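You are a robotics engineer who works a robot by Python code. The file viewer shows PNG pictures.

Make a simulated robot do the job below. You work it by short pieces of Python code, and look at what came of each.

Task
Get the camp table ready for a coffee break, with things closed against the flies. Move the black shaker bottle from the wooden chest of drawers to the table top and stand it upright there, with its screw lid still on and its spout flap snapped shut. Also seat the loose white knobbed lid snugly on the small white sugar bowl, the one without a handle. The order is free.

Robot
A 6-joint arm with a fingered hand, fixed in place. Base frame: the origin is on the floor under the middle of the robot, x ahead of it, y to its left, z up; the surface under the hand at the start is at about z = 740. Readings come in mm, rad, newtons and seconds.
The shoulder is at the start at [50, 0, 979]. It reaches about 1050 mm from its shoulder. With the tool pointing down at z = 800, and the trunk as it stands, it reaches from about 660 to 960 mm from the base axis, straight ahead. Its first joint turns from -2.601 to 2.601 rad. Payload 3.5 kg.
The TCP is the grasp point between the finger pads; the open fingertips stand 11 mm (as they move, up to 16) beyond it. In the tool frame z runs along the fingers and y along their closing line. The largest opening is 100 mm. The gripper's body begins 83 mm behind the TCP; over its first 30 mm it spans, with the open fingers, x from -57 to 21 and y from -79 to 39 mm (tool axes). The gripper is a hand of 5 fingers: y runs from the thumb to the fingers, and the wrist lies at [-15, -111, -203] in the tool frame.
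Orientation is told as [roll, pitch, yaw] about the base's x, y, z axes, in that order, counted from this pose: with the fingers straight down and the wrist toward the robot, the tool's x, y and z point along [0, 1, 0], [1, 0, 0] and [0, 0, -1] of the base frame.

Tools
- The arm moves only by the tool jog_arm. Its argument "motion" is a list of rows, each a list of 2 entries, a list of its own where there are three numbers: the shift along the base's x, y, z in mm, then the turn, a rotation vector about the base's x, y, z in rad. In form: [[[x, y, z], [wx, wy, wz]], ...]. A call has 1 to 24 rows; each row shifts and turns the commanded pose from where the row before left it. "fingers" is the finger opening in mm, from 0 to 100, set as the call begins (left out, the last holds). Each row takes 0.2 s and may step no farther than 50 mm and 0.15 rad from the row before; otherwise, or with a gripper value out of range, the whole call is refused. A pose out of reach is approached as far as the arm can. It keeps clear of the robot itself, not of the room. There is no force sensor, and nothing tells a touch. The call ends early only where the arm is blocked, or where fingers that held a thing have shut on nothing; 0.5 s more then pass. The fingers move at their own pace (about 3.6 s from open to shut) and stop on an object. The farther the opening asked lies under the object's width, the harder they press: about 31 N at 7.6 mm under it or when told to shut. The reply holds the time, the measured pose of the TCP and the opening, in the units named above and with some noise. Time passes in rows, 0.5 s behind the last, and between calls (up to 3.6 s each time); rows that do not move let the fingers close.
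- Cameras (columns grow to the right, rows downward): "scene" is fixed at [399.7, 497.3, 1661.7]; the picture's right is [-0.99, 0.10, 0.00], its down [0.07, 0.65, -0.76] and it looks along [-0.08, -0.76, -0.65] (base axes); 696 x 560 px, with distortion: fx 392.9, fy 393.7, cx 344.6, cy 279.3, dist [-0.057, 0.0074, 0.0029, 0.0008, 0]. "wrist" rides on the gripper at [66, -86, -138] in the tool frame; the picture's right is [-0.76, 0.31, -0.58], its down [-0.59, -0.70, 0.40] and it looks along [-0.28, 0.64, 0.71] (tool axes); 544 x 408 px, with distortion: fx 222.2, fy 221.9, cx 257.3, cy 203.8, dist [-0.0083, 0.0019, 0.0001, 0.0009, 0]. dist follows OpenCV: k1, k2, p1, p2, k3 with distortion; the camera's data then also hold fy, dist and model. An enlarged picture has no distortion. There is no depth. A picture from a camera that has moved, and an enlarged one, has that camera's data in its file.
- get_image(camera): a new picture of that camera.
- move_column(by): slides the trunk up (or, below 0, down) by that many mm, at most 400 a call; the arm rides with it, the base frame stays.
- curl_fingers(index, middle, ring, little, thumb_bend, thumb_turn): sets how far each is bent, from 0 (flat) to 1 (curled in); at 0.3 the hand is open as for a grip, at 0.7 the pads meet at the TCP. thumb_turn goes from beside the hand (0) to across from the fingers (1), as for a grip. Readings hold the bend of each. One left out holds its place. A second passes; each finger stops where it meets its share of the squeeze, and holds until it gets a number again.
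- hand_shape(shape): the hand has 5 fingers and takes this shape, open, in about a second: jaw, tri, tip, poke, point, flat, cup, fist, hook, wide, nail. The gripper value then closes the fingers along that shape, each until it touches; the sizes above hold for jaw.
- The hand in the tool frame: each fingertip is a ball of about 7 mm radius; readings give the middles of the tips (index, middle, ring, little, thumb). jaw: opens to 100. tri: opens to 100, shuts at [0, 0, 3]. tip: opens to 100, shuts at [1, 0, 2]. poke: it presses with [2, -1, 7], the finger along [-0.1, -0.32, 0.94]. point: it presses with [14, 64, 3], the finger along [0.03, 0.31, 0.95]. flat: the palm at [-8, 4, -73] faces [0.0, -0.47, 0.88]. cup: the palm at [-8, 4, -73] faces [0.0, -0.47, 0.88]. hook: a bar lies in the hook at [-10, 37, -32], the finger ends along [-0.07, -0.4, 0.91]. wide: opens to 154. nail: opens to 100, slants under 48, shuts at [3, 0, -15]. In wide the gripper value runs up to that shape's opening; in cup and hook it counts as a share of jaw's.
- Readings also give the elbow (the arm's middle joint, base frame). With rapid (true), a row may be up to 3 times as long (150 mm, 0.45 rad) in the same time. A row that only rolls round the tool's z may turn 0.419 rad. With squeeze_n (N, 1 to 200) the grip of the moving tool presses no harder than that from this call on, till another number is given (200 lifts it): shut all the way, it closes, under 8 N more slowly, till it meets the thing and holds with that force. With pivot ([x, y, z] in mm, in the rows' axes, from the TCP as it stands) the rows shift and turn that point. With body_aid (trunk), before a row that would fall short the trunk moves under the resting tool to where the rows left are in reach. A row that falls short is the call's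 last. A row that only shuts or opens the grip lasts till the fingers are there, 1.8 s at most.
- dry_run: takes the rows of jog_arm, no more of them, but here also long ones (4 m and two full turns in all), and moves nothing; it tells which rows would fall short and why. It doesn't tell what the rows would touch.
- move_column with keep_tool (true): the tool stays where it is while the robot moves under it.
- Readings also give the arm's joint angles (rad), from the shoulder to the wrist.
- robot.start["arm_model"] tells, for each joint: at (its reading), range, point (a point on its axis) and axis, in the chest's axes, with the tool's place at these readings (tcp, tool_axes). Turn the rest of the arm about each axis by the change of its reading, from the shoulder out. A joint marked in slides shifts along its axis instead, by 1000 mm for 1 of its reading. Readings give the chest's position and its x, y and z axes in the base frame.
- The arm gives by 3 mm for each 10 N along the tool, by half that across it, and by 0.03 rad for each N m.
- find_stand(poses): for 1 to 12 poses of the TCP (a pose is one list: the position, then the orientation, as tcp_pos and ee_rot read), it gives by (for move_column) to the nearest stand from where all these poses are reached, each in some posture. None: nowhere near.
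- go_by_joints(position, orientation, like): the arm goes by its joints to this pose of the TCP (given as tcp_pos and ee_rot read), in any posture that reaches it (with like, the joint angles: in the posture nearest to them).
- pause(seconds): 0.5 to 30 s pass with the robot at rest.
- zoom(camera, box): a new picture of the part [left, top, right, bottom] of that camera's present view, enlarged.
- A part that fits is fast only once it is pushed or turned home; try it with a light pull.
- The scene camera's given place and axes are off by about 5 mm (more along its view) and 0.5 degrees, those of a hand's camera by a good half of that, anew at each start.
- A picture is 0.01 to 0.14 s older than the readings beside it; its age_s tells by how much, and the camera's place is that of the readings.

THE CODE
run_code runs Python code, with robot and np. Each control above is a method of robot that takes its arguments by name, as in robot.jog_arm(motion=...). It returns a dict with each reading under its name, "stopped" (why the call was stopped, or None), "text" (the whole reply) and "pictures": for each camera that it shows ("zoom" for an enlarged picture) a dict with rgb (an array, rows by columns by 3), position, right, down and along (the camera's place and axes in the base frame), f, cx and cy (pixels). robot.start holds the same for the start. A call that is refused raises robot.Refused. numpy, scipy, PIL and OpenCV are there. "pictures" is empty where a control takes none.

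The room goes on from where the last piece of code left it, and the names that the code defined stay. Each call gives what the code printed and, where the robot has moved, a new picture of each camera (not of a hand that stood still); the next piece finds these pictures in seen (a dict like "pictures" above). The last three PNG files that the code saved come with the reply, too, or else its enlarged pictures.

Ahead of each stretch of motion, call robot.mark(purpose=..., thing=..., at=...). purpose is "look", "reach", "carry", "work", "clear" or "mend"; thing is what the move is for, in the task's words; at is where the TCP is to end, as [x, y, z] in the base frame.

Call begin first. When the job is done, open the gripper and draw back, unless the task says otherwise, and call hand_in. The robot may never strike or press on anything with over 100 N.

Request:
begin()

```text
The code runs in /workdir/runs/start0.
time: 0.0
tcp_pos: [562.1, -262.1, 1309.7]
ee_rot: [0.001, 0.0, 0.001]
opening: 100.0
shape: jaw
bend: [0.3, 0.3, 0.3, 0.3, 0.3, 0.98]
fingertips: [[5.5, 54.9, 0.4], [-11.5, 56.3, 4.3], [-27.9, 57.4, 0.4], [-43.2, 52.9, -20.9], [-0.7, -58.6, 3.2]]
joint angles: [0.607, 2.402, 0.0, 0.241, 0.363, -1.831, -0.41]
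elbow: [393.7, -240.6, 1436.7]
trunk travel left (down, up): [-474.0, 236.0]
chest position: [-0.1, 0.9, 980.2]
chest axes: [[1.0, 0.0004, -0.0004], [-0.0004, 1.0, 0.0], [0.0004, 0.0, 1.0]]
at 0 s; pictures: scene, wrist
```

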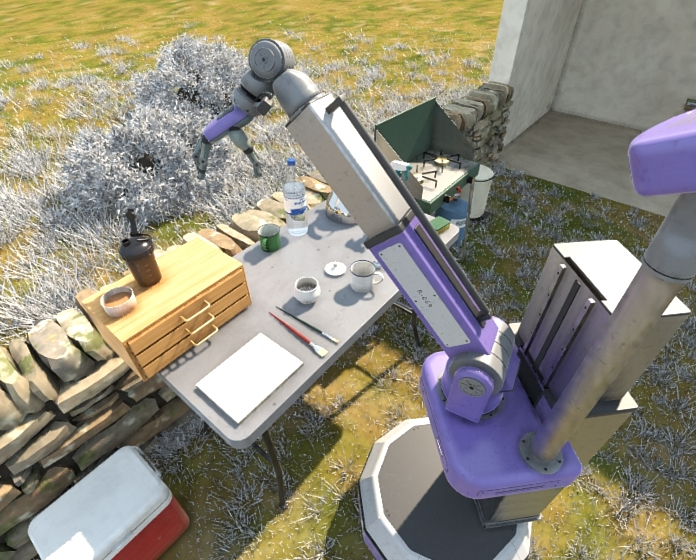

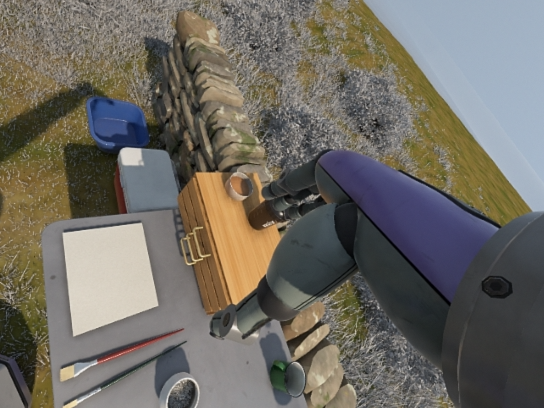

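```python
print(robot.start.keys())
print(robot.start['text'])
print(robot.start['arm_model'])
for k,v in robot.start['pictures'].items():
    print(k,{a:b for a,b in v.items() if a!='rgb'})
z1=robot.zoom(camera='scene',box=[90,195,200,315])
z2=robot.zoom(camera='scene',box=[280,240,396,320])
z3=robot.zoom(camera='scene',box=[60,140,460,460])
```

```text
dict_keys(['stopped', 'text', 'time', 'tcp_pos', 'ee_rot', 'opening', 'shape', 'bend', 'fingertips', 'joint angles', 'elbow', 'trunk travel left (down, up)', 'chest position', 'chest axes', 'pictures', 'arm_model'])
time: 0.0
tcp_pos: [562.1, -262.1, 1309.7]
ee_rot: [0.001, 0.0, 0.001]
opening: 100.0
shape: jaw
bend: [0.3, 0.3, 0.3, 0.3, 0.3, 0.98]
fingertips: [[5.5, 54.9, 0.4], [-11.5, 56.3, 4.3], [-27.9, 57.4, 0.4], [-43.2, 52.9, -20.9], [-0.7, -58.6, 3.2]]
joint angles: [0.607, 2.402, 0.0, 0.241, 0.363, -1.831, -0.41]
elbow: [393.7, -240.6, 1436.7]
trunk travel left (down, up): [-474.0, 236.0]
chest position: [-0.1, 0.9, 980.2]
chest axes: [[1.0, 0.0004, -0.0004], [-0.0004, 1.0, 0.0], [0.0004, 0.0, 1.0]]
{'at': [0.60772, 2.40227, 0.0, 0.24155, 0.36373, -1.8312, -0.4098], 'range': [[-2.56563, 2.56563], [0.66323, 2.40855], [0.0, 0.0], [0.0, 0.33161], [-2.86234, 2.86234], [-2.00713, 2.00713], [-3.00197, 3.00197]], 'point': [[49.7, 0.0, -129.7], [49.6, 0.0, 0.3], [248.6, -138.5, 266.4], [393.2, -239.2, 459.8], [393.2, -239.2, 459.8], [448.5, -277.7, 533.7], [487.7, -277.6, 481.8]], 'axis': [[0.0004, 0.0, -1.0], [-0.5711, -0.8209, -0.0002], [0.0, 0.0, 0.0], [0.5528, -0.3848, 0.7392], [0.5528, -0.3848, 0.7392], [-0.3178, -0.9173, -0.2398], [0.6021, 0.0002, -0.7984]], 'slides': [False, False, False, True, False, False, False], 'tcp': [559.8, -262.6, 330.8], 'tool_axes': [[-0.0004, 1.0, 0.0], [1.0, 0.0004, 0.0003], [0.0003,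 0.0, -1.0]]}
scene {'position': array([ 399.7,  497.3, 1661.7]), 'right': array([-0.9945,  0.105 ,  0.    ]), 'down': array([ 0.0682,  0.6459, -0.7604]), 'along': array([-0.0798, -0.7562, -0.6495]), 'f': 392.9, 'cx': 344.6, 'cy': 279.3, 'fy': 393.7, 'dist': array([-0.057 ,  0.0074,  0.0029,  0.0008,  0.    ]), 'model': 'radial', 'age_s': 0.085}
wrist {'position': array([ 474.7, -195. , 1446.9]), 'right': array([ 0.3067, -0.7569,  0.5771]), 'down': array([-0.7027, -0.5891, -0.3992]), 'along': array([ 0.6421, -0.2831, -0.7125]), 'f': 222.2, 'cx': 257.3, 'cy': 203.8, 'fy': 221.9, 'dist': array([-0.0083,  0.0019,  0.0001,  0.0009,  0.    ]), 'model': 'radial', 'age_s': 0.036}
at 0 s; pictures: 002_zoom.png, 003_zoom.png, 004_zoom.png
```

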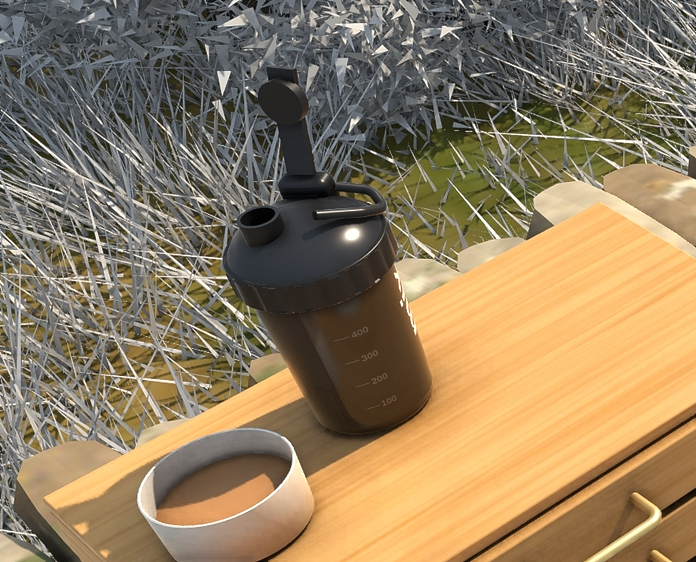

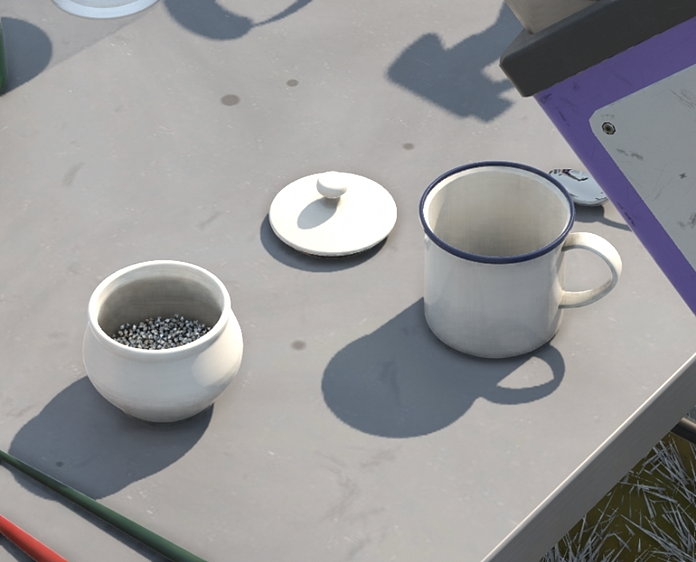

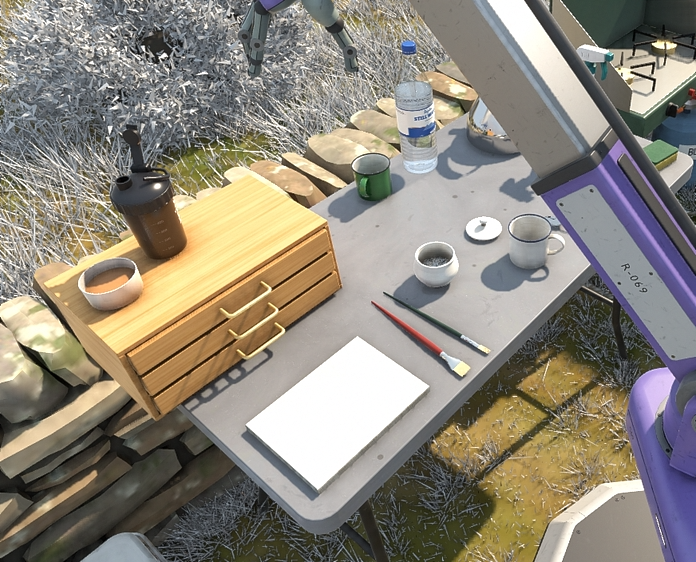

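```python
import cv2
from PIL import Image
from scipy.spatial.transform import Rotation as Rot
def info(v): return {a:b for a,b in v.items() if a!='rgb'}
for z in (z1,z2,z3): print(z['pictures'].keys(), info(z['pictures']['zoom']), z['pictures']['zoom']['rgb'].shape)
w1=robot.zoom(camera='wrist',box=[210,150,330,250])
w2=robot.zoom(camera='wrist',box=[130,330,240,408])
w3=robot.zoom(camera='wrist',box=[20,140,360,408])
for z in (w1,w2,w3): print(z['pictures'].keys(), info(z['pictures']['zoom']), z['pictures']['zoom']['rgb'].shape)
```

```text
dict_keys(['zoom']) {'position': array([ 399.7,  497.3, 1661.7]), 'right': array([-0.9945,  0.105 ,  0.    ]), 'down': array([ 0.0682,  0.6459, -0.7604]), 'along': array([-0.0798, -0.7562, -0.6495]), 'f': 1792.3, 'cx': 1278.7, 'cy': 397.5, 'age_s': 0.085} (562, 696, 3)
dict_keys(['zoom']) {'position': array([ 399.7,  497.3, 1661.7]), 'right': array([-0.9945,  0.105 ,  0.    ]), 'down': array([ 0.0682,  0.6459, -0.7604]), 'along': array([-0.0798, -0.7562, -0.6495]), 'f': 2351.9, 'cx': 387.6, 'cy': 276.9, 'age_s': 0.085} (562, 696, 3)
dict_keys(['zoom']) {'position': array([ 399.7,  497.3, 1661.7]), 'right': array([-0.9945,  0.105 ,  0.    ]), 'down': array([ 0.0682,  0.6459, -0.7604]), 'along': array([-0.0798, -0.7562, -0.6495]), 'f': 661.2, 'cx': 499.2, 'cy': 246.3, 'age_s': 0.085} (562, 696, 3)
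dict_keys(['zoom']) {'position': array([ 474.7, -195. , 1446.9]), 'right': array([ 0.3067, -0.7569,  0.5771]), 'down': array([-0.7027, -0.5891, -0.3992]), 'along': array([ 0.6421, -0.2831, -0.7125]), 'f': 908.3, 'cx': 220.1, 'cy': 220.4, 'age_s': 0.036} (410, 544, 3)
dict_keys(['zoom']) {'position': array([ 474.7, -195. , 1446.9]), 'right': array([ 0.3067, -0.7569,  0.5771]), 'down': array([-0.7027, -0.5891, -0.3992]), 'along': array([ 0.6421, -0.2831, -0.7125]), 'f': 1088.2, 'cx': 629.3, 'cy': -610.0, 'age_s': 0.036} (410, 544, 3)
dict_keys(['zoom']) {'position': array([ 474.7, -195. , 1446.9]), 'right': array([ 0.3067, -0.7569,  0.5771]), 'down': array([-0.7027, -0.5891, -0.3992]), 'along': array([ 0.6421, -0.2831, -0.7125]), 'f': 335.8, 'cx': 375.6, 'cy': 97.3, 'age_s': 0.036} (410, 544, 3)
at 0 s; pictures: 005_zoom.png, 006_zoom.png, 007_zoom.png
```

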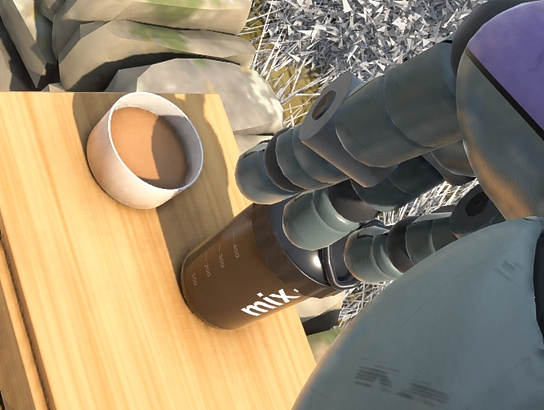

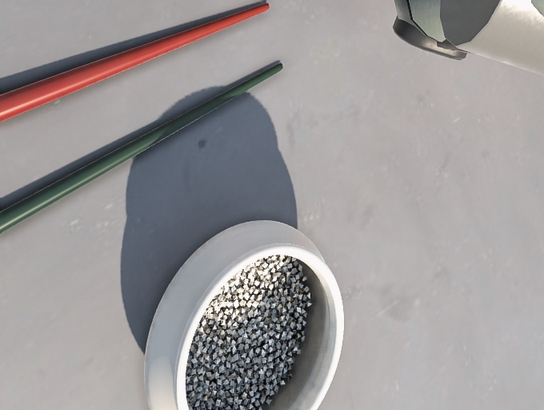

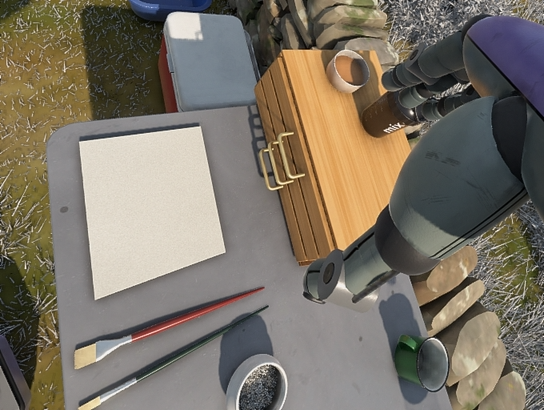

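```python
def P(z): return z['pictures']['zoom'] if 'pictures' in z else z
def ray(c,u,v):
    c=P(c)
    if 'dist' in c:
        K=np.array([[c['f'],0,c['cx']],[0,c.get('fy',c['f']),c['cy']],[0,0,1]])
        x,y=cv2.undistortPoints(np.array([[[u,v]]],float),K,np.array(c['dist']))[0,0]
    else:
        x,y=(u-c['cx'])/c['f'],(v-c['cy'])/c['f']
    d=c['right']*x+c['down']*y+c['along']
    return np.array(c['position'],float),d/np.linalg.norm(d)
def onz(c,u,v,z):
    o,d=ray(c,u,v); return o+d*(z-o[2])/d[2]
def tri(*obs):
    A=np.zeros((3,3));b=np.zeros(3);rs=[]
    for c,u,v in obs:
        o,d=ray(c,u,v);M=np.eye(3)-np.outer(d,d);A+=M;b+=M@o;rs.append((o,M))
    p=np.linalg.solve(A,b)
    return p.round(1),[round(float(np.linalg.norm(M@(p-o))),1) for o,M in rs]
def proj(c,p):
    c=P(c);p=np.atleast_2d(p)-c['position']
    X=np.stack([p@c['right'],p@c['down'],p@c['along']],1)
    if 'dist' in c:
        K=np.array([[c['f'],0,c['cx']],[0,c.get('fy',c['f']),c['cy']],[0,0,1]])
        return cv2.projectPoints(X,np.zeros(3),np.zeros(3),K,np.array(c['dist']))[0][:,0]
    return np.stack([X[:,0]/X[:,2]*c['f']+c['cx'],X[:,1]/X[:,2]*c['f']+c['cy']],1)
np.set_printoptions(suppress=True,precision=3,linewidth=150)
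print('red tip',tri((z3,372,302),(w3,264,288)))
print('green tip',tri((z3,384,293),(w3,268,306)))
print('pad',tri((z3,358,337),(w3,225,252)),tri((z3,429,386),(w3,95,299)),tri((z3,318,488),(w3,79,141)),tri((z3,246,425),(w3,200,127)))
print('chest',tri((z3,124,353),(w3,282,50)),tri((z1,44,497),(w1,219,93)))
print('chest2',tri((z3,327,222),(w3,338,250)))
zb=robot.zoom(camera='scene',box=[105,200,170,262])
zc=robot.zoom(camera='scene',box=[115,235,175,295])
zl=robot.zoom(camera='scene',box=[315,253,355,285])
zs=robot.zoom(camera='scene',box=[285,270,330,310])
```

```text
red tip (array([ 554.6, -418.5,  756.9]), [6.1, 6.1])
green tip (array([ 532.6, -440.1,  757.3]), [6.5, 6.5])
pad (array([ 574.5, -321.5,  767.8]), [6.4, 6.4]) (array([ 450.8, -197.8,  768.1]), [6.8, 6.8]) (array([616.2, -31.4, 769.7]), [7.0, 7.0]) (array([ 740.5, -155.6,  766.3]), [5.8, 5.8])
chest (array([ 882.1, -187. ,  925.6]), [8.6, 8.6]) (array([1054. , -351.1,  926. ]), [5.0, 5.0])
chest2 (array([ 614.3, -437.1,  945.6]), [10.6, 10.6])
at 0 s; pictures: 009_zoom.png, 010_zoom.png, 011_zoom.png
```

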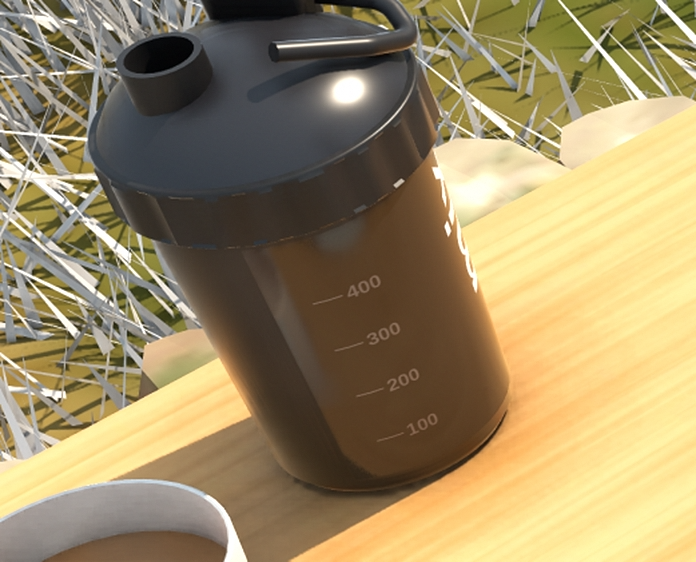

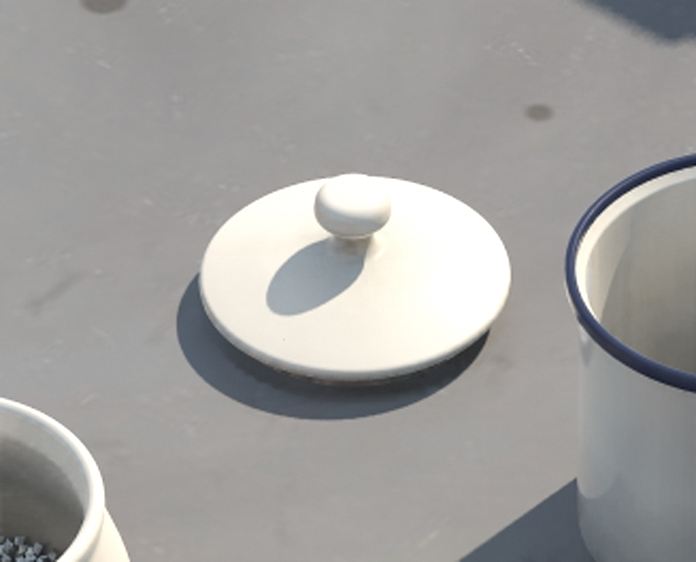

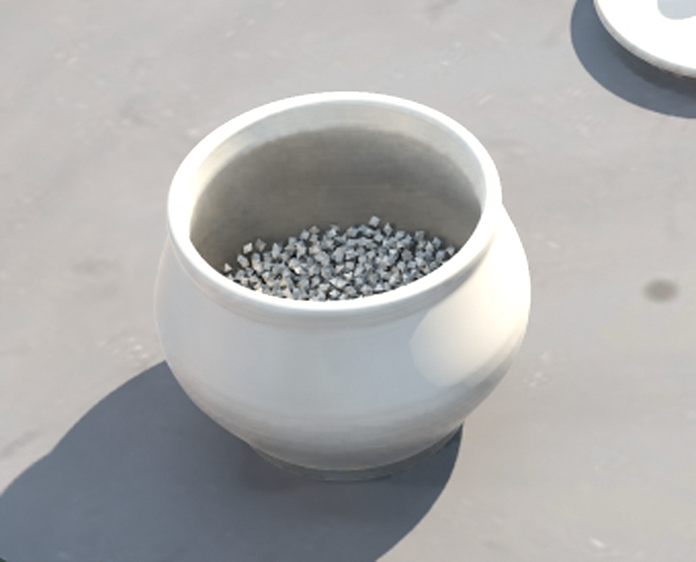

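View /workdir/runs/start0/008_zoom.png

```text
The path /workdir/runs/start0/008_zoom.png does not exist. Please provide a valid path.
```

```python
zh=robot.zoom(camera='scene',box=[180,100,290,190])
zh2=robot.zoom(camera='scene',box=[170,25,370,190])
R0=np.array([[0,1,0],[1,0,0],[0,0,-1]],float).T
def Rtool(e): return Rot.from_euler('xyz',e).as_matrix()@R0
def tips(r): return np.array(r['tcp_pos'])+np.array(r['fingertips'])@Rtool(r['ee_rot']).T
print(tips(robot.start)); print(proj(zh,tips(robot.start)))
print(zh['text'])
print(proj(w1,tips(robot.start)),proj(w3,tips(robot.start)))
```

```text
[[ 616.994 -256.545 1309.306]
 [ 618.411 -273.539 1305.389]
 [ 619.528 -289.942 1309.272]
 [ 615.043 -305.268 1330.557]
 [ 503.501 -262.855 1306.499]]
[[130.662 484.837]
 [138.238 473.352]
 [140.66  441.825]
 [146.912 363.552]
 [477.428 468.412]]
5.96 times; it has an f, cx and cy of its own
[[267.613 181.725]
 [312.291 227.878]
 [373.706 258.331]
 [484.12  277.257]
 [ 82.724 720.145]] [[393.166  83.002]
 [409.683 100.065]
 [432.389 111.323]
 [473.209 118.32 ]
 [324.812 282.056]]
at 0 s; pictures: 012_zoom.png, 013_zoom.png
```

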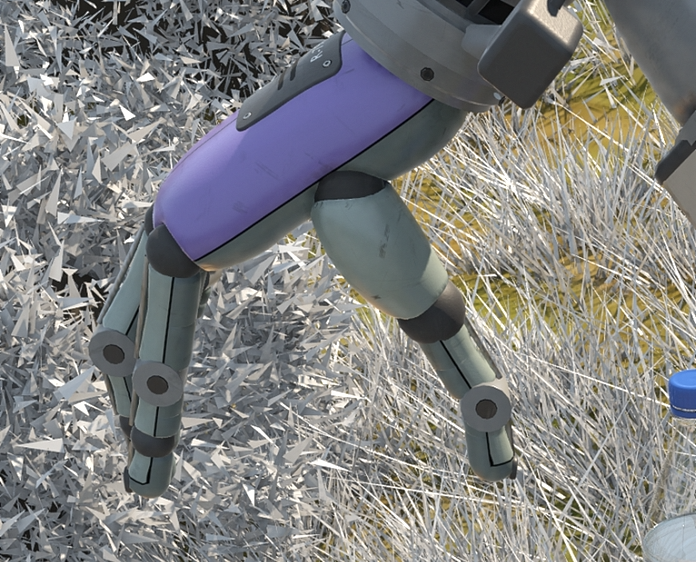

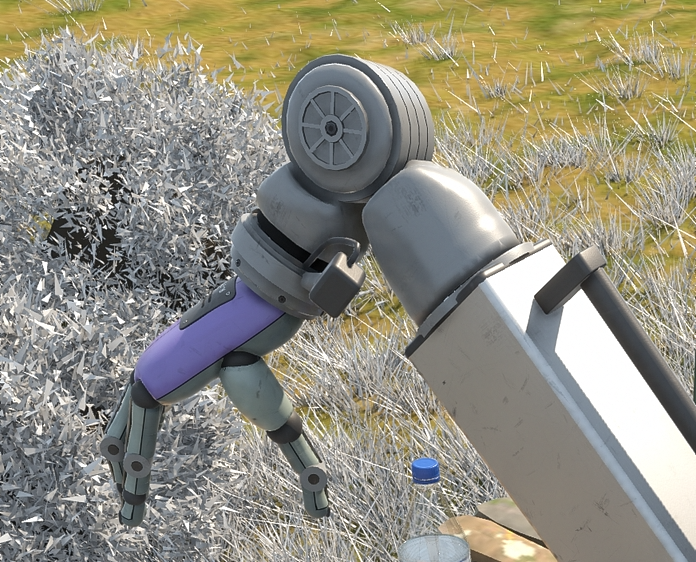

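```python
zb=robot.zoom(camera='scene',box=[105,200,170,262])
zk=robot.zoom(camera='scene',box=[230,150,400,290])
zd=robot.zoom(camera='scene',box=[70,225,265,385])
print(info(P(zb)))
print('lid',onz(zl,355,275,755),'bowl',onz(zs,334,200,805),'shaker',onz(z1,370,395,915))
```

```text
{'position': array([ 399.7,  497.3, 1661.7]), 'right': array([-0.995,  0.105,  0.   ]), 'down': array([ 0.068,  0.646, -0.76 ]), 'along': array([-0.08 , -0.756, -0.649]), 'f': 3450.0, 'cx': 2204.4, 'cy': 717.6, 'age_s': 0.085}
lid [ 315.276 -622.08   755.   ] bowl [ 422.579 -488.553  805.   ] shaker [ 888.317 -435.83   915.   ]
at 0 s; pictures: 014_zoom.png, 015_zoom.png, 016_zoom.png
```

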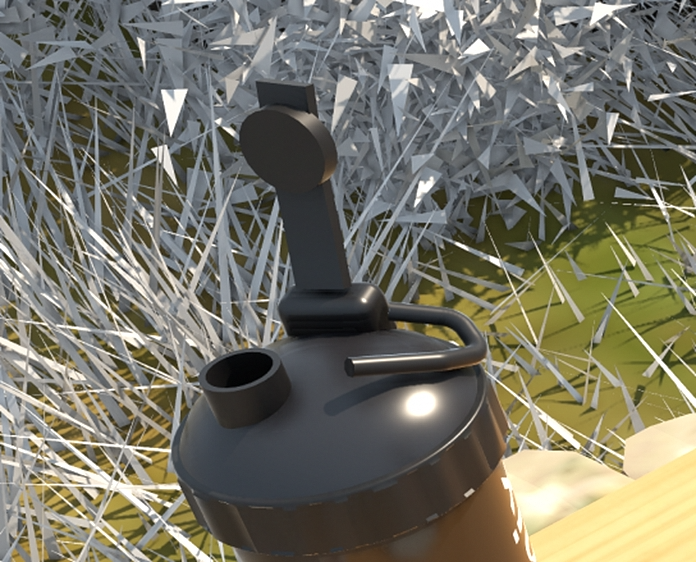

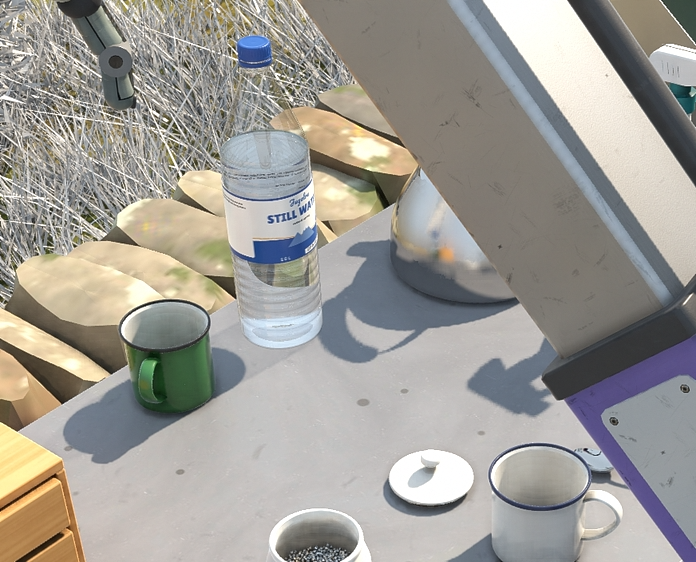

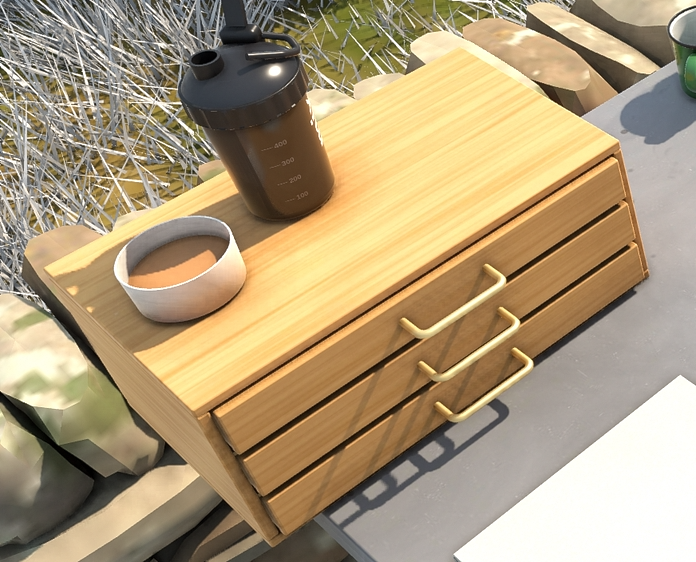

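```python
za=robot.zoom(camera='scene',box=[180,290,360,435])
wa=robot.zoom(camera='wrist',box=[30,205,210,340])
wb=robot.zoom(camera='wrist',box=[160,165,300,270])
```

```text
at 0 s; pictures: 017_zoom.png, 018_zoom.png, 019_zoom.png
```

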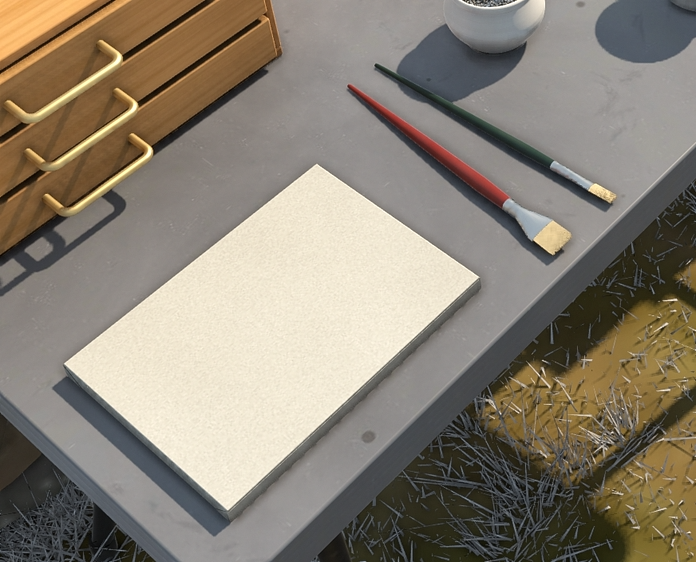

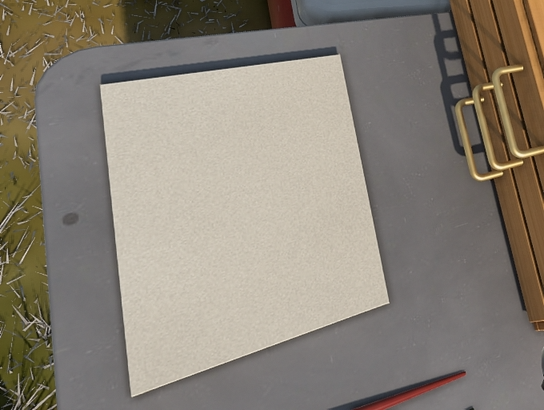

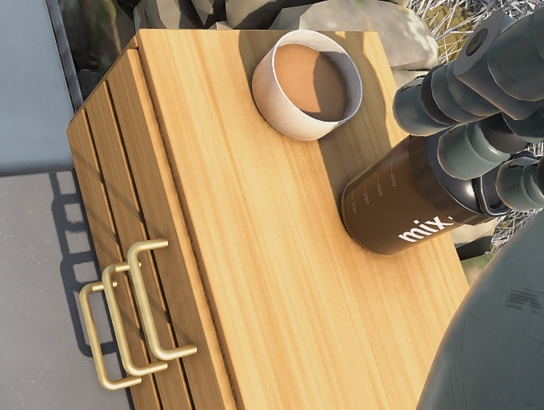

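```python
from scipy.optimize import least_squares
def isscene(c): return np.linalg.norm(P(c)['position']-np.array([399.7,497.3,1661.7]))<1
CAL=np.zeros(12)
def corr(c,cal=None):
    cal=CAL if cal is None else cal
    c=dict(P(c)); A=np.stack([c['right'],c['down'],c['along']],1)
    d=cal[:6] if isscene(c) else cal[6:12]
    A2=A@Rot.from_rotvec(d[:3]).as_matrix()
    c['position']=c['position']+A@d[3:]
    c['right'],c['down'],c['along']=A2.T
    return c
OBS={
'pad1':[(za,317,164),(wa,389,303)],
'pad2':[(za,481,277),(wa,131.5,397)],
'pad3':[(za,227,511),(wa,100.5,84.5)],
'pad4':[(za,63.5,363.5),(wa,340,54.5)],
'stain':[(za,368,437),(wa,70.5,218.5)],
'red':[(za,348,86.5),(w2,269,6)],
'green':[(za,375,65.5),(w2,283,65)],
'ch1':[(zd,195,414),(wb,138,29)],
'ch2':[(zd,44,270),(wb,378,32)],
'h1':[(zd,404,321),(wb,166,243)],
'h2':[(zd,487,268),(wb,195,349)],
}
T0=tips(robot.start)
KNOWN=[(zh,150,477,T0[0],4),(zh,492,462,T0[4],4)]
SAMEZ=[['pad1','pad2','pad3','pad4'],['ch1','ch2'],['h1','h2']]
def bundle():
    global CAL
    names=list(OBS)
    x0=np.concatenate([np.zeros(12)]+[tri(*OBS[n])[0] for n in names])
    def res(x):
        cal=x[:12];pts=dict(zip(names,x[12:].reshape(-1,3)))
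        r=list(cal/np.array([.006]*3+[3.5,3.5,6]+[.004]*3+[2,2,3.5]))
        for n in names:
            for c,u,v in OBS[n]:
                cc=corr(c,cal); dist=np.linalg.norm(pts[n]-cc['position'])
                r+=list((proj(cc,pts[n])[0]-[u,v])*dist/cc['f']/0.7)
        for c,u,v,p,s in KNOWN: r+=list((proj(corr(c,cal),p)[0]-[u,v])/s)
        for g in SAMEZ:
            z=np.array([pts[n][2] for n in g]); r+=list((z-z.mean())/0.3)
        return np.array(r)
    s=least_squares(res,x0,x_scale='jac')
    CAL=s.x[:12]; print('cal',CAL,'cost',s.cost)
    cov=np.linalg.inv(s.jac.T@s.jac);sd=np.sqrt(np.diag(cov))
    pts=dict(zip(names,s.x[12:].reshape(-1,3)))
    for i,n in enumerate(names): print(n,pts[n].round(1),sd[12+3*i:15+3*i].round(1))
    return pts
pts=bundle()
```

```text
cal [-0.005 -0.004  0.006 -2.417  0.33  -3.069 -0.001 -0.004 -0.003 -0.599  0.522 -0.094] cost 6.778398855285289
pad1 [ 579.4 -323.   759.9] [2.3 4.1 6.4]
pad2 [ 452.9 -197.5  759.8] [2.1 3.3 6.4]
pad3 [621.2 -28.4 759.8] [2.6 2.9 6.4]
pad4 [ 747.5 -154.2  759.9] [3.3 3.3 6.4]
stain [533.5 -81.4 745.4] [2.3 3.  6.6]
red [ 560.2 -420.7  747.6] [2.3 5.1 7.3]
green [ 538.2 -443.2  748.2] [2.2 5.3 7.4]
ch1 [ 897.5 -185.7  913.5] [3.9 3.2 5. ]
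ch2 [1068.4 -355.1  913.5] [5.3 4.4 5. ]
h1 [ 779.9 -293.5  883.8] [3.2 3.7 5.2]
h2 [ 723.8 -349.5  883.8] [2.8 4.1 5.2]
at 0 s; pictures: none, as the robot has not moved
```

```python
def fitcirc(c,uv,z):
    cc=corr(c);Q=np.array([onz(cc,u,v,z) for u,v in uv])[:,:2]
    A=np.c_[2*Q,np.ones(len(Q))];s=np.linalg.lstsq(A,(Q**2).sum(1),rcond=None)[0]
    r=np.sqrt(s[2]+s[0]**2+s[1]**2)
    f=least_squares(lambda x:np.linalg.norm(Q-x[:2],axis=1)-x[2],[s[0],s[1],r])
    return f.x.round(1),round(float(np.std(f.fun)),2)
print('base',fitcirc(zc,[(268,459),(295,480),(340,491),(400,486),(450,467),(490,438),(508,408)],915))
for z in (1020,1030,1040,1050):
    print('lid low',z,fitcirc(zc,[(108,205),(135,232),(175,246),(230,249),(300,236),(360,211),(400,183),(430,150),(439,122)],z))
for z in (1040,1050,1060,1070):
    print('lid up',z,fitcirc(zc,[(89,145),(100,172),(135,192),(200,197),(270,187),(340,160),(390,125),(413,90),(417,62)],z))
for z in (1070,1080,1090,1100):
    print('spout',z,fitcirc(zb,[(199,379),(210,361),(235,350),(260,347),(280,360),(270,379),(245,391),(215,393)],z))
for z in (795,805,815):
    print('bowl',z,fitcirc(zs,[(167,207),(200,140),(270,101),(345,92),(420,107),(480,147),(501,195),(470,255),(400,296),(320,309),(240,293),(185,255)],z), fitcirc(w2,[(178,390),(190,330),(225,272),(280,244),(320,260),(343,320),(333,375)],z))
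for z in (750,755):
    print('lid',z,fitcirc(zl,[(199,277),(225,220),(290,183),(420,185),(485,222),(511,272),(480,330),(420,364),(340,376),(260,358),(215,320)],z))
print('mug',fitcirc(z2,[(420,212),(445,174),(495,161),(550,177),(575,212),(550,251),(497,263),(445,248)],828))
print('mugbase',fitcirc(z2,[(425,315),(445,345),(490,358),(540,346),(561,320)],745))
print('green',fitcirc(zk,[(119,327),(140,304),(170,299),(200,306),(211,321),(195,343),(160,351),(130,343)],823))
print('bottle',fitcirc(zk,[(242,325),(255,343),(283,349),(310,341),(322,322)],745))
print('kettle',fitcirc(zk,[(392,255),(410,285),(450,301),(480,304),(515,299)],745))
print('dish',fitcirc(zd,[(114,268),(135,234),(190,216),(230,232),(215,268),(160,290),(125,285)],950))
for n,(u,v) in dict(a=(195,414),b=(44,270),c=(463,49),d=(619,143)).items(): print(n,onz(corr(zd),u,v,913))
for u,v in [(330,532),(590,275),(180,405),(312,206),(465,116)]: print('table',onz(corr(z3),u,v,744))
```

```text
base (array([ 894.5, -430.6,   36.7]), 0.63)
lid low 1020 (array([ 894. , -429.1,   46.1]), 0.33)
lid low 1030 (array([ 886.3, -414.7,   45.4]), 0.32)
lid low 1040 (array([ 878.7, -400.2,   44.7]), 0.32)
lid low 1050 (array([ 871. , -385.8,   44. ]), 0.31)
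lid up 1040 (array([ 892. , -426.2,   45.2]), 0.25)
lid up 1050 (array([ 884.1, -411.4,   44.5]), 0.25)
lid up 1060 (array([ 876.3, -396.5,   43.8]), 0.25)
lid up 1070 (array([ 868.4, -381.7,   43. ]), 0.24)
spout 1070 (array([ 903.4, -410.3,   11.9]), 0.44)
spout 1080 (array([ 894.9, -395. ,   11.7]), 0.43)
spout 1090 (array([ 886.5, -379.6,   11.5]), 0.43)
spout 1100 (array([ 878. , -364.3,   11.3]), 0.42)
bowl 795 (array([ 432.1, -492.1,   39.1]), 0.58) (array([ 431. , -478.7,   39.1]), 0.35)
bowl 805 (array([ 431.8, -480.6,   38.7]), 0.57) (array([ 431.6, -474.4,   38.5]), 0.34)
bowl 815 (array([ 431.4, -469.2,   38.2]), 0.56) (array([ 432.3, -470. ,   37.9]), 0.34)
lid 750 (array([ 324.9, -618. ,   39.4]), 0.54)
lid 755 (array([ 325.3, -611.9,   39.2]), 0.53)
mug (array([ 239.2, -513. ,   44.3]), 0.74)
mugbase (array([ 238.9, -521.2,   40.1]), 0.25)
green (array([ 566.3, -790.5,   44.8]), 1.32)
bottle (array([ 458.1, -892.8,   42.3]), 0.86)
kettle (array([  236.1, -1008.4,    97.8]), 0.67)
dish (array([ 943.5, -323.5,   42.9]), 1.26)
a [ 897.25  -185.726  913.   ]
b [1068.832 -355.567  913.   ]
c [ 786.488 -637.323  913.   ]
d [ 620.191 -469.41   913.   ]
table [601.107  30.068 744.   ]
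table [ 123.629 -451.221  744.   ]
table [ 869.904 -217.215  744.   ]
table [ 709.271 -750.248  744.   ]
table [  332.671 -1118.522   744.   ]
at 0 s; pictures: none, as the robot has not moved
```

```python
zf=robot.zoom(camera='scene',box=[112,204,160,252])
cb=corr(zb)
a=onz(cb,257,81,1125);b=onz(cb,313,85,1125);print(a,b,np.degrees(np.arctan2(*(a-b)[1::-1])),np.linalg.norm(a-b))
for z in (1055,1060,1065,1070,1075):
    s=onz(cb,240,370,z);h=onz(cb,333,303,z);print(z,s-[894,-430,0],h-[894,-430,0],np.degrees(np.arctan2(*(s-h)[1::-1])),np.linalg.norm(s-h))
def onplane(c,u,v,p,n):
    o,d=ray(c,u,v);return o+d*((np.array(p)-o)@n)/(d@n)
ch=corr(zh);t0=np.array(robot.start['tcp_pos'])
for n,(u,v) in dict(idx_in=(175,470),idx2=(185,390),idxbase=(200,275),palm1=(260,255),palm2=(310,220),th1=(335,275),th2=(390,315),th3=(430,360),th4=(470,440),back=(155,200),back2=(340,35),fl=(470,110)).items():
    print(n,(R0.T@(onplane(ch,u,v,t0+[0,5,0],np.array([0,1,0]))-t0)).round(0))
```

```text
[ 901.687 -485.636 1125.   ] [ 883.786 -481.122 1125.   ] -14.15286246123845 18.46187000993899
1055 [  22.      -3.396 1055.   ] [   4.57   -38.272 1055.   ] 63.44478522952561 38.989606532344986
1060 [  17.779    4.271 1060.   ] [   0.492  -30.319 1060.   ] 63.44478522952563 38.66920143341269
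1065 [  13.559   11.938 1065.   ] [  -3.586  -22.365 1065.   ] 63.44478522952551 38.348796334480184
1070 [   9.338   19.605 1070.   ] [  -7.663  -14.412 1070.   ] 63.44478522952553 38.028391235547886
1075 [   5.117   27.272 1075.   ] [ -11.741   -6.458 1075.   ] 63.44478522952549 37.70798613661548
idx_in [ 5. 46. -2.]
idx2 [  5.  36. -30.]
idxbase [  5.  23. -67.]
palm1 [  5.   3. -73.]
palm2 [  5. -15. -83.]
th1 [  5. -19. -65.]
th2 [  5. -34. -51.]
th3 [  5. -44. -36.]
th4 [  5. -53.  -7.]
back [  5.  31. -91.]
back2 [   5.  -35. -137.]
fl [   5.  -70. -114.]
at 0 s; pictures: 020_zoom.png
```

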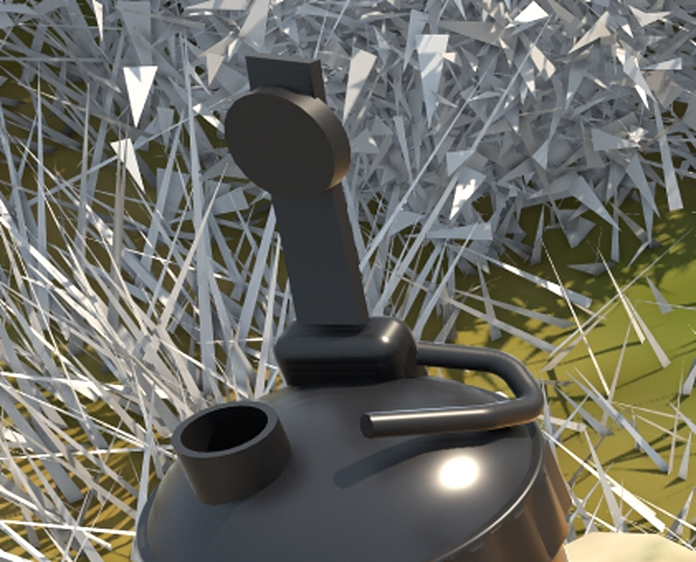

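```python
robot.mark(purpose='reach',thing="spout flap of the black shaker bottle",at=[878,-490,1125])
r=robot.hand_shape(shape='poke')
print(r['text'])
zp=robot.zoom(camera='scene',box=[180,100,290,190])
wp=robot.zoom(camera='wrist',box=[235,165,345,248])
print(proj(corr(zp),tips(r)))
```

```text
time: 1.6
tcp_pos: [562.0, -262.3, 1309.4]
ee_rot: [0.001, 0.0, 0.001]
opening: 0.1
shape: poke
bend: [0.7, 0.89, 0.89, 0.91, 1.0, 0.92]
fingertips: [[1.8, 6.9, 1.9], [-9.2, -9.9, -29.3], [-23.7, -14.3, -32.0], [-36.8, -12.6, -39.5], [12.0, 2.0, -34.7]]
joint angles: [0.607, 2.402, 0.0, 0.241, 0.363, -1.831, -0.41]
elbow: [393.7, -240.6, 1436.7]
trunk travel left (down, up): [-474.0, 236.0]
chest position: [-0.1, 0.9, 980.2]
chest axes: [[1.0, 0.0, -0.0004], [0.0, 1.0, 0.0], [0.0004, 0.0, 1.0]]
[[297.061 471.221]
 [332.975 366.714]
 [349.486 340.643]
 [344.318 303.95 ]
 [285.136 379.577]]
at 2 s; pictures: scene, wrist, 022_zoom.png, 023_zoom.png
```

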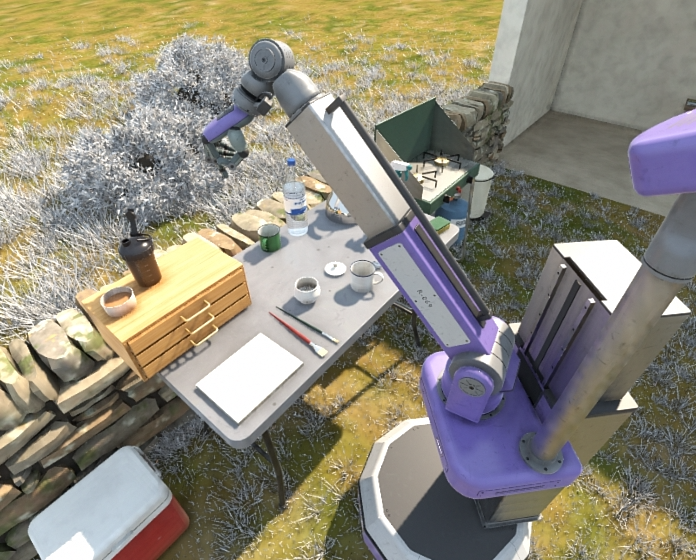

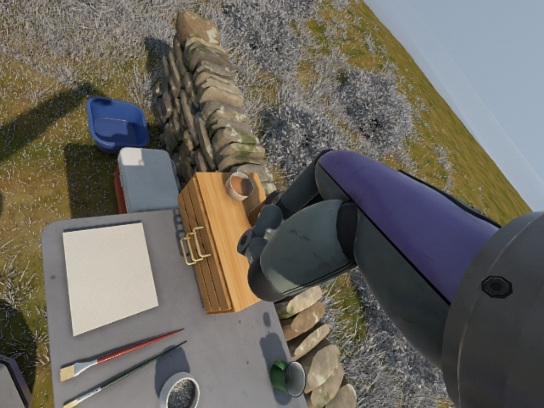

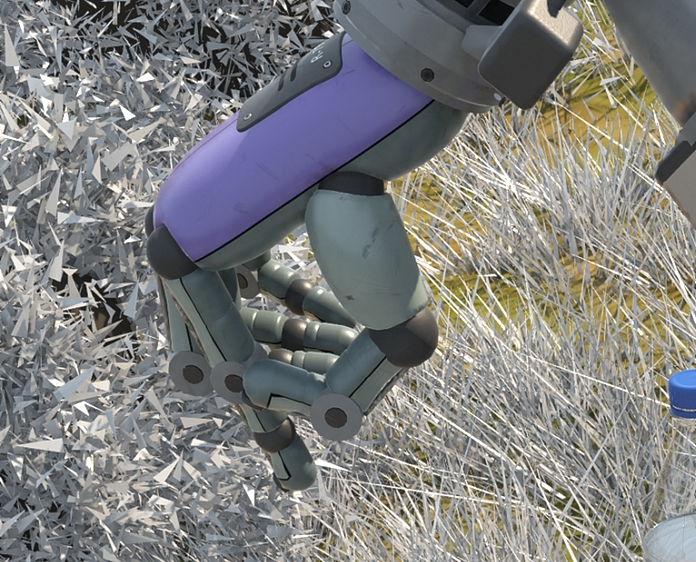

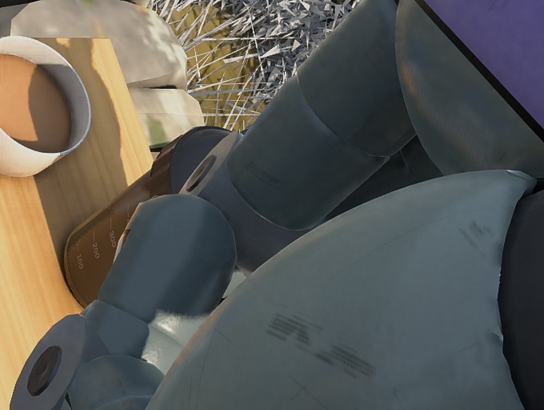

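```python
AM=robot.start['arm_model']
def fk(q,chest):
    T=np.eye(4);J=[]
    for i in range(7):
        a=np.array(AM['axis'][i]);p=np.array(AM['point'][i]);d=q[i]-AM['at'][i];M=np.eye(4)
        if np.linalg.norm(a)>0:
            a=a/np.linalg.norm(a)
            if AM['slides'][i]: M[:3,3]=a*d*1000
            else:
                M[:3,:3]=Rot.from_rotvec(a*d).as_matrix();M[:3,3]=p-M[:3,:3]@p
        T=T@M;J.append(T[:3,:3]@p+T[:3,3]+chest)
    return T[:3,:3]@np.array(AM['tcp'])+T[:3,3]+chest,T[:3,:3]@np.array(AM['tool_axes']).T,J
def ik(p,R,q0,chest):
    idx=[0,1,3,4,5,6]
    def f(x):
        q=np.zeros(7);q[idx]=x;pp,RR,_=fk(q,chest)
        return np.r_[(pp-p)/200,Rot.from_matrix(RR@R.T).as_rotvec()]
    s=least_squares(f,np.array(q0)[idx]);q=np.zeros(7);q[idx]=s.x
    return q
def Rh(yaw,tilt,roll=0):
    # yaw: heading of wrist->fingers, tilt: fingers swung forward from straight down
    return Rot.from_euler('ZYX',[yaw,-tilt,roll],degrees=True).as_matrix()@R0
def Rside(head,pitch):
    h,p=np.radians([head,pitch]);z=np.array([np.cos(h)*np.cos(p),np.sin(h)*np.cos(p),-np.sin(p)]);y=np.array([np.sin(h),-np.cos(h),0])
    return np.stack([np.cross(y,z),y,z],1)
CMD=[np.array([562.,-262.2,1309.6]),R0.copy()]
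def plan(wps,step=40,rstep=0.13,start=None):
    p,R=CMD if start is None else start;rows=[];poses=[]
    for w in wps:
        p2=np.array(w[0],float);R2=R if w[1] is None else w[1];st=w[2] if len(w)>2 else step
        rv=Rot.from_matrix(R2@R.T).as_rotvec()
        n=max(1,int(np.ceil(max(np.linalg.norm(p2-p)/st,np.linalg.norm(rv)/rstep)-1e-6)))
        for i in range(n):
            rows.append([((p2-p)/n).tolist(),(rv/n).tolist()]);poses.append((p+(p2-p)*(i+1)/n,Rot.from_rotvec(rv*(i+1)/n).as_matrix()@R))
        p,R=p2,R2
    return rows,poses
def show(r):
    print('t',r['time'],'stopped',r['stopped'],'tcp',r['tcp_pos'],'cmd',CMD[0].round(1),'err',(np.array(r['tcp_pos'])-CMD[0]).round(1),'roterr',Rot.from_matrix(Rtool(r['ee_rot'])@CMD[1].T).as_rotvec().round(3))
    print('  open',r['opening'],'bend',r['bend'],'q',r['joint angles']);print('  tips',r['fingertips'])
def go(wps,step=40,rstep=0.13,**kw):
    global r
    rows,poses=plan(wps,step,rstep)
    for i in range(0,len(rows),24):
        r=robot.jog_arm(motion=rows[i:i+24],**kw)
        CMD[0],CMD[1]=poses[min(i+24,len(rows))-1]
        if r['stopped']:
            print(r['text']);break
    show(r);return r
def check(wps,chest=None,start=None,q=None,every=3):
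    rows,poses=plan(wps,start=start);q=r['joint angles'] if q is None else q
    chest=np.array(r['chest position']) if chest is None else chest
    for i,(p,R) in enumerate(poses):
        q=ik(p,R,q,chest);ok=all(lo-1e-6<=x<=hi+1e-6 for x,(lo,hi) in zip(q,AM['range']))
        if i%every==0 or not ok or i==len(poses)-1: print(i,p.round(0),q,'wrist',fk(q,chest)[2][5].round(0),'' if ok else 'OUT')
    return q
Rp=Rh(-25,22)
chest=np.array([0,0.9,1160.])
q=check([([868,-505,1185],Rp),([875,-490,1125],Rp),([900,-408,1085],Rp),([820,-385,1120],Rside(-5,40)),([800,-415,1027],Rside(-10,25)),([894,-430,983],Rside(-10,25)),([870,-440,1030],None),([530,-620,1030],Rside(-35,25)),([530,-620,814],None),([450,-565,860],None),([340,-600,900],Rh(-60,0)),([325,-613,775],None),([431,-471,860],None)],chest)
```

```text
0 [ 590. -284. 1298.] [ 0.609  2.151  0.     0.135  0.341 -1.552 -0.472] wrist [ 471. -293. 1497.] 
3 [ 673. -350. 1264.] [ 0.612  2.025  0.     0.18   0.313 -1.302 -0.431] wrist [ 535. -340. 1450.] 
6 [ 757. -417. 1230.] [ 0.609  1.913  0.     0.236  0.279 -1.064 -0.366] wrist [ 602. -385. 1401.] 
9 [ 840. -483. 1196.] [ 0.602  1.814  0.     0.301  0.226 -0.842 -0.271] wrist [ 674. -429. 1349.] 
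12 [ 875. -490. 1125.] [ 0.578  1.711  0.     0.312  0.19  -0.695 -0.221] wrist [ 706. -428. 1271.] 
15 [ 900. -408. 1085.] [ 0.47   1.663  0.     0.288  0.049 -0.635 -0.057] wrist [ 731. -346. 1232.] 
18 [ 878. -402. 1095.] [ 0.46   1.663  0.     0.255 -0.14  -0.597  0.46 ] wrist [ 705. -324. 1228.] 
21 [ 856. -395. 1104.] [ 0.442  1.667  0.     0.226 -0.35  -0.624  0.998] wrist [ 685. -300. 1228.] 
24 [ 835. -389. 1114.] [ 0.418  1.677  0.     0.204 -0.509 -0.711  1.49 ] wrist [ 672. -275. 1233.] 
27 [ 813. -395. 1089.] [ 0.414  1.62   0.     0.179 -0.66  -0.678  1.929] wrist [ 653. -264. 1193.] 
30 [ 831. -420. 1012.] [ 0.426  1.459  0.     0.198 -1.033 -0.489  2.433] wrist [ 663. -277. 1085.] 
33 [ 882. -435. 1006.] [ 0.416  1.459  0.     0.251 -1.041 -0.497  2.443] wrist [ 714. -292. 1079.] 
36 [ 802. -476. 1030.] [ 0.492  1.485  0.     0.2   -1.01  -0.52   2.408] wrist [ 647. -319. 1102.] 
39 [ 700. -530. 1030.] [ 0.602  1.478  0.     0.15  -1.037 -0.534  2.442] wrist [ 567. -354. 1102.] 
42 [ 598. -584. 1030.] [ 0.73   1.472  0.     0.112 -1.047 -0.534  2.454] wrist [ 489. -393. 1102.] 
45 [ 530. -620.  994.] [ 0.825  1.408  0.     0.1   -1.144 -0.497  2.564] wrist [ 438. -420. 1066.] 
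48 [ 530. -620.  886.] [ 0.825  1.231  0.     0.127 -1.479 -0.451  2.939] wrist [ 438. -420.  958.] 
49 [ 530. -620.  850.] [ 0.825  1.176  0.     0.14  -1.592 -0.449  3.065] wrist [ 438. -420.  922.] OUT
50 [ 530. -620.  814.] [ 0.825  1.124  0.     0.155 -1.7   -0.453  3.185] wrist [ 438. -420.  886.] OUT
51 [ 503. -602.  829.] [ 0.838  1.124  0.     0.12  -1.708 -0.441  3.188] wrist [ 411. -401.  902.] OUT
52 [ 477. -583.  845.] [ 0.853  1.125  0.     0.085 -1.718 -0.428  3.191] wrist [ 385. -383.  917.] OUT
53 [ 450. -565.  860.] [ 0.87   1.126  0.     0.05  -1.729 -0.413  3.195] wrist [ 358. -365.  932.] OUT
54 [ 441. -568.  863.] [ 0.914  1.147  0.     0.042 -1.648 -0.318  2.979] wrist [ 340. -376.  946.] 
57 [ 413. -577.  873.] [ 1.032  1.234  0.     0.032 -0.491 -0.186  1.428] wrist [ 297. -414.  991.] 
60 [ 386. -585.  883.] [ 1.113  1.332  0.     0.041  0.132 -0.416  0.429] wrist [ 273. -453. 1037.] 
63 [ 358. -594.  893.] [ 1.154  1.421  0.     0.063  0.149 -0.676  0.041] wrist [ 267. -490. 1079.] 
66 [ 336. -603.  869.] [ 1.171  1.414  0.     0.086  0.106 -0.774 -0.175] wrist [ 268. -514. 1072.] 
69 [ 325. -613.  775.] [ 1.196  1.258  0.     0.113  0.153 -0.623 -0.243] wrist [ 256. -524.  978.] 
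72 [ 389. -528.  826.] [ 1.02   1.321  0.     0.053 -0.027 -0.676  0.043] wrist [ 320. -439. 1029.] 
74 [ 431. -471.  860.] [ 0.886  1.376  0.     0.024 -0.144 -0.742  0.235] wrist [ 362. -382. 1063.]
at 2 s; pictures: none, as the robot has not moved
```

```python
robot.mark(purpose='reach',thing="spout flap of the black shaker bottle",at=[835,-480,1160])
r=robot.move_column(by=120,keep_tool=True);show(r);print(r['chest position'])
CMD[0]=np.array(r['tcp_pos']);CMD[1]=Rtool(r['ee_rot'])
wps=[([835,-480,1160],Rp)]
print(robot.dry_run(motion=plan(wps)[0])['text'])
r=go(wps)
```

```text
t 4.0 stopped None tcp [561.6, -262.1, 1309.4] cmd [ 562.  -262.2 1309.6] err [-0.4  0.1 -0.2] roterr [0.001 0.    0.001]
  open 0.1 bend [0.72, 0.91, 0.94, 0.95, 1.0, 1.0] q [0.607, 2.278, 0.0, 0.159, 0.354, -1.714, -0.456]
  tips [[3.1, 2.7, 0.3], [-8.2, -12.1, -31.5], [-23.3, -17.9, -40.5], [-34.4, -16.1, -48.0], [7.5, -3.2, -39.2]]
[0.3, 0.3, 1097.1]
every row is in reach
fingertips at the last pose, as now bent (base frame): [[836.0, -479.0, 1161.0], [809.0, -479.0, 1186.0], [795.0, -488.0, 1192.0], [789.0, -498.0, 1199.0], [821.0, -467.0, 1196.0]]
t 7.1 stopped None tcp [834.7, -481.7, 1161.3] cmd [ 835. -480. 1160.] err [-0.3 -1.7  1.3] roterr [-0.003  0.003 -0.002]
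  open 0.1 bend [0.72, 0.91, 0.94, 0.95, 1.0, 1.0] q [0.597, 1.848, 0.0, 0.295, 0.182, -0.834, -0.208]
  tips [[3.1, 2.7, 0.3], [-8.2, -12.1, -31.5], [-23.3, -17.9, -40.5], [-34.4, -16.1, -48.0], [7.5, -3.2, -39.2]]
at 7 s; pictures: scene, wrist
```

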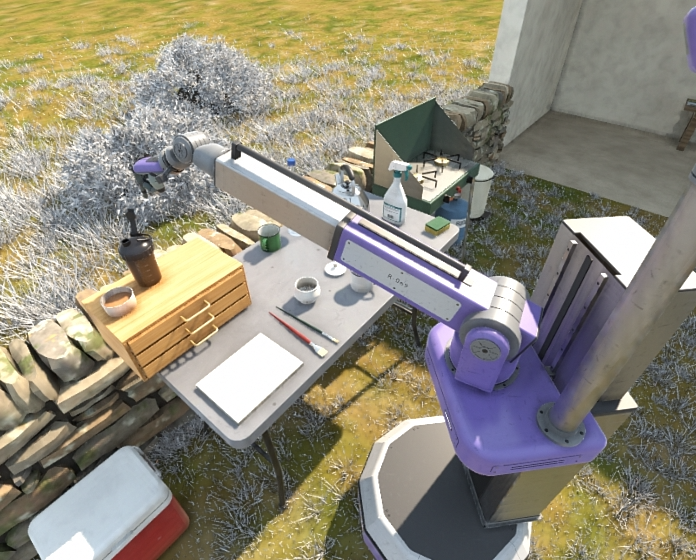

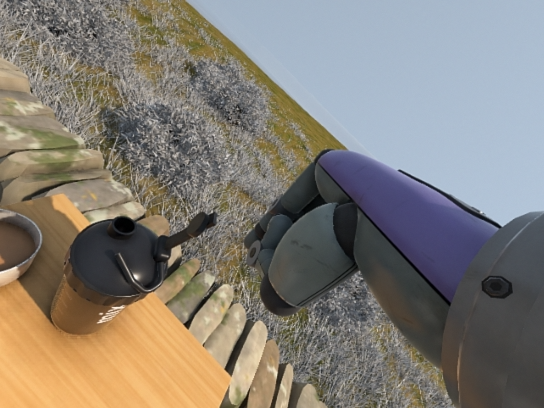

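```python
rA=r
wf=robot.zoom(camera='wrist',box=[95,190,235,295])
wg=robot.zoom(camera='wrist',box=[0,180,280,390])
zg=robot.zoom(camera='scene',box=[90,150,210,265])
print(proj(corr(zg),tips(r)))
```

```text
[[332.549 229.653]
 [369.465 188.211]
 [397.184 168.057]
 [407.77  146.864]
 [335.225 182.235]]
at 7 s; pictures: 029_zoom.png, 030_zoom.png, 031_zoom.png
```

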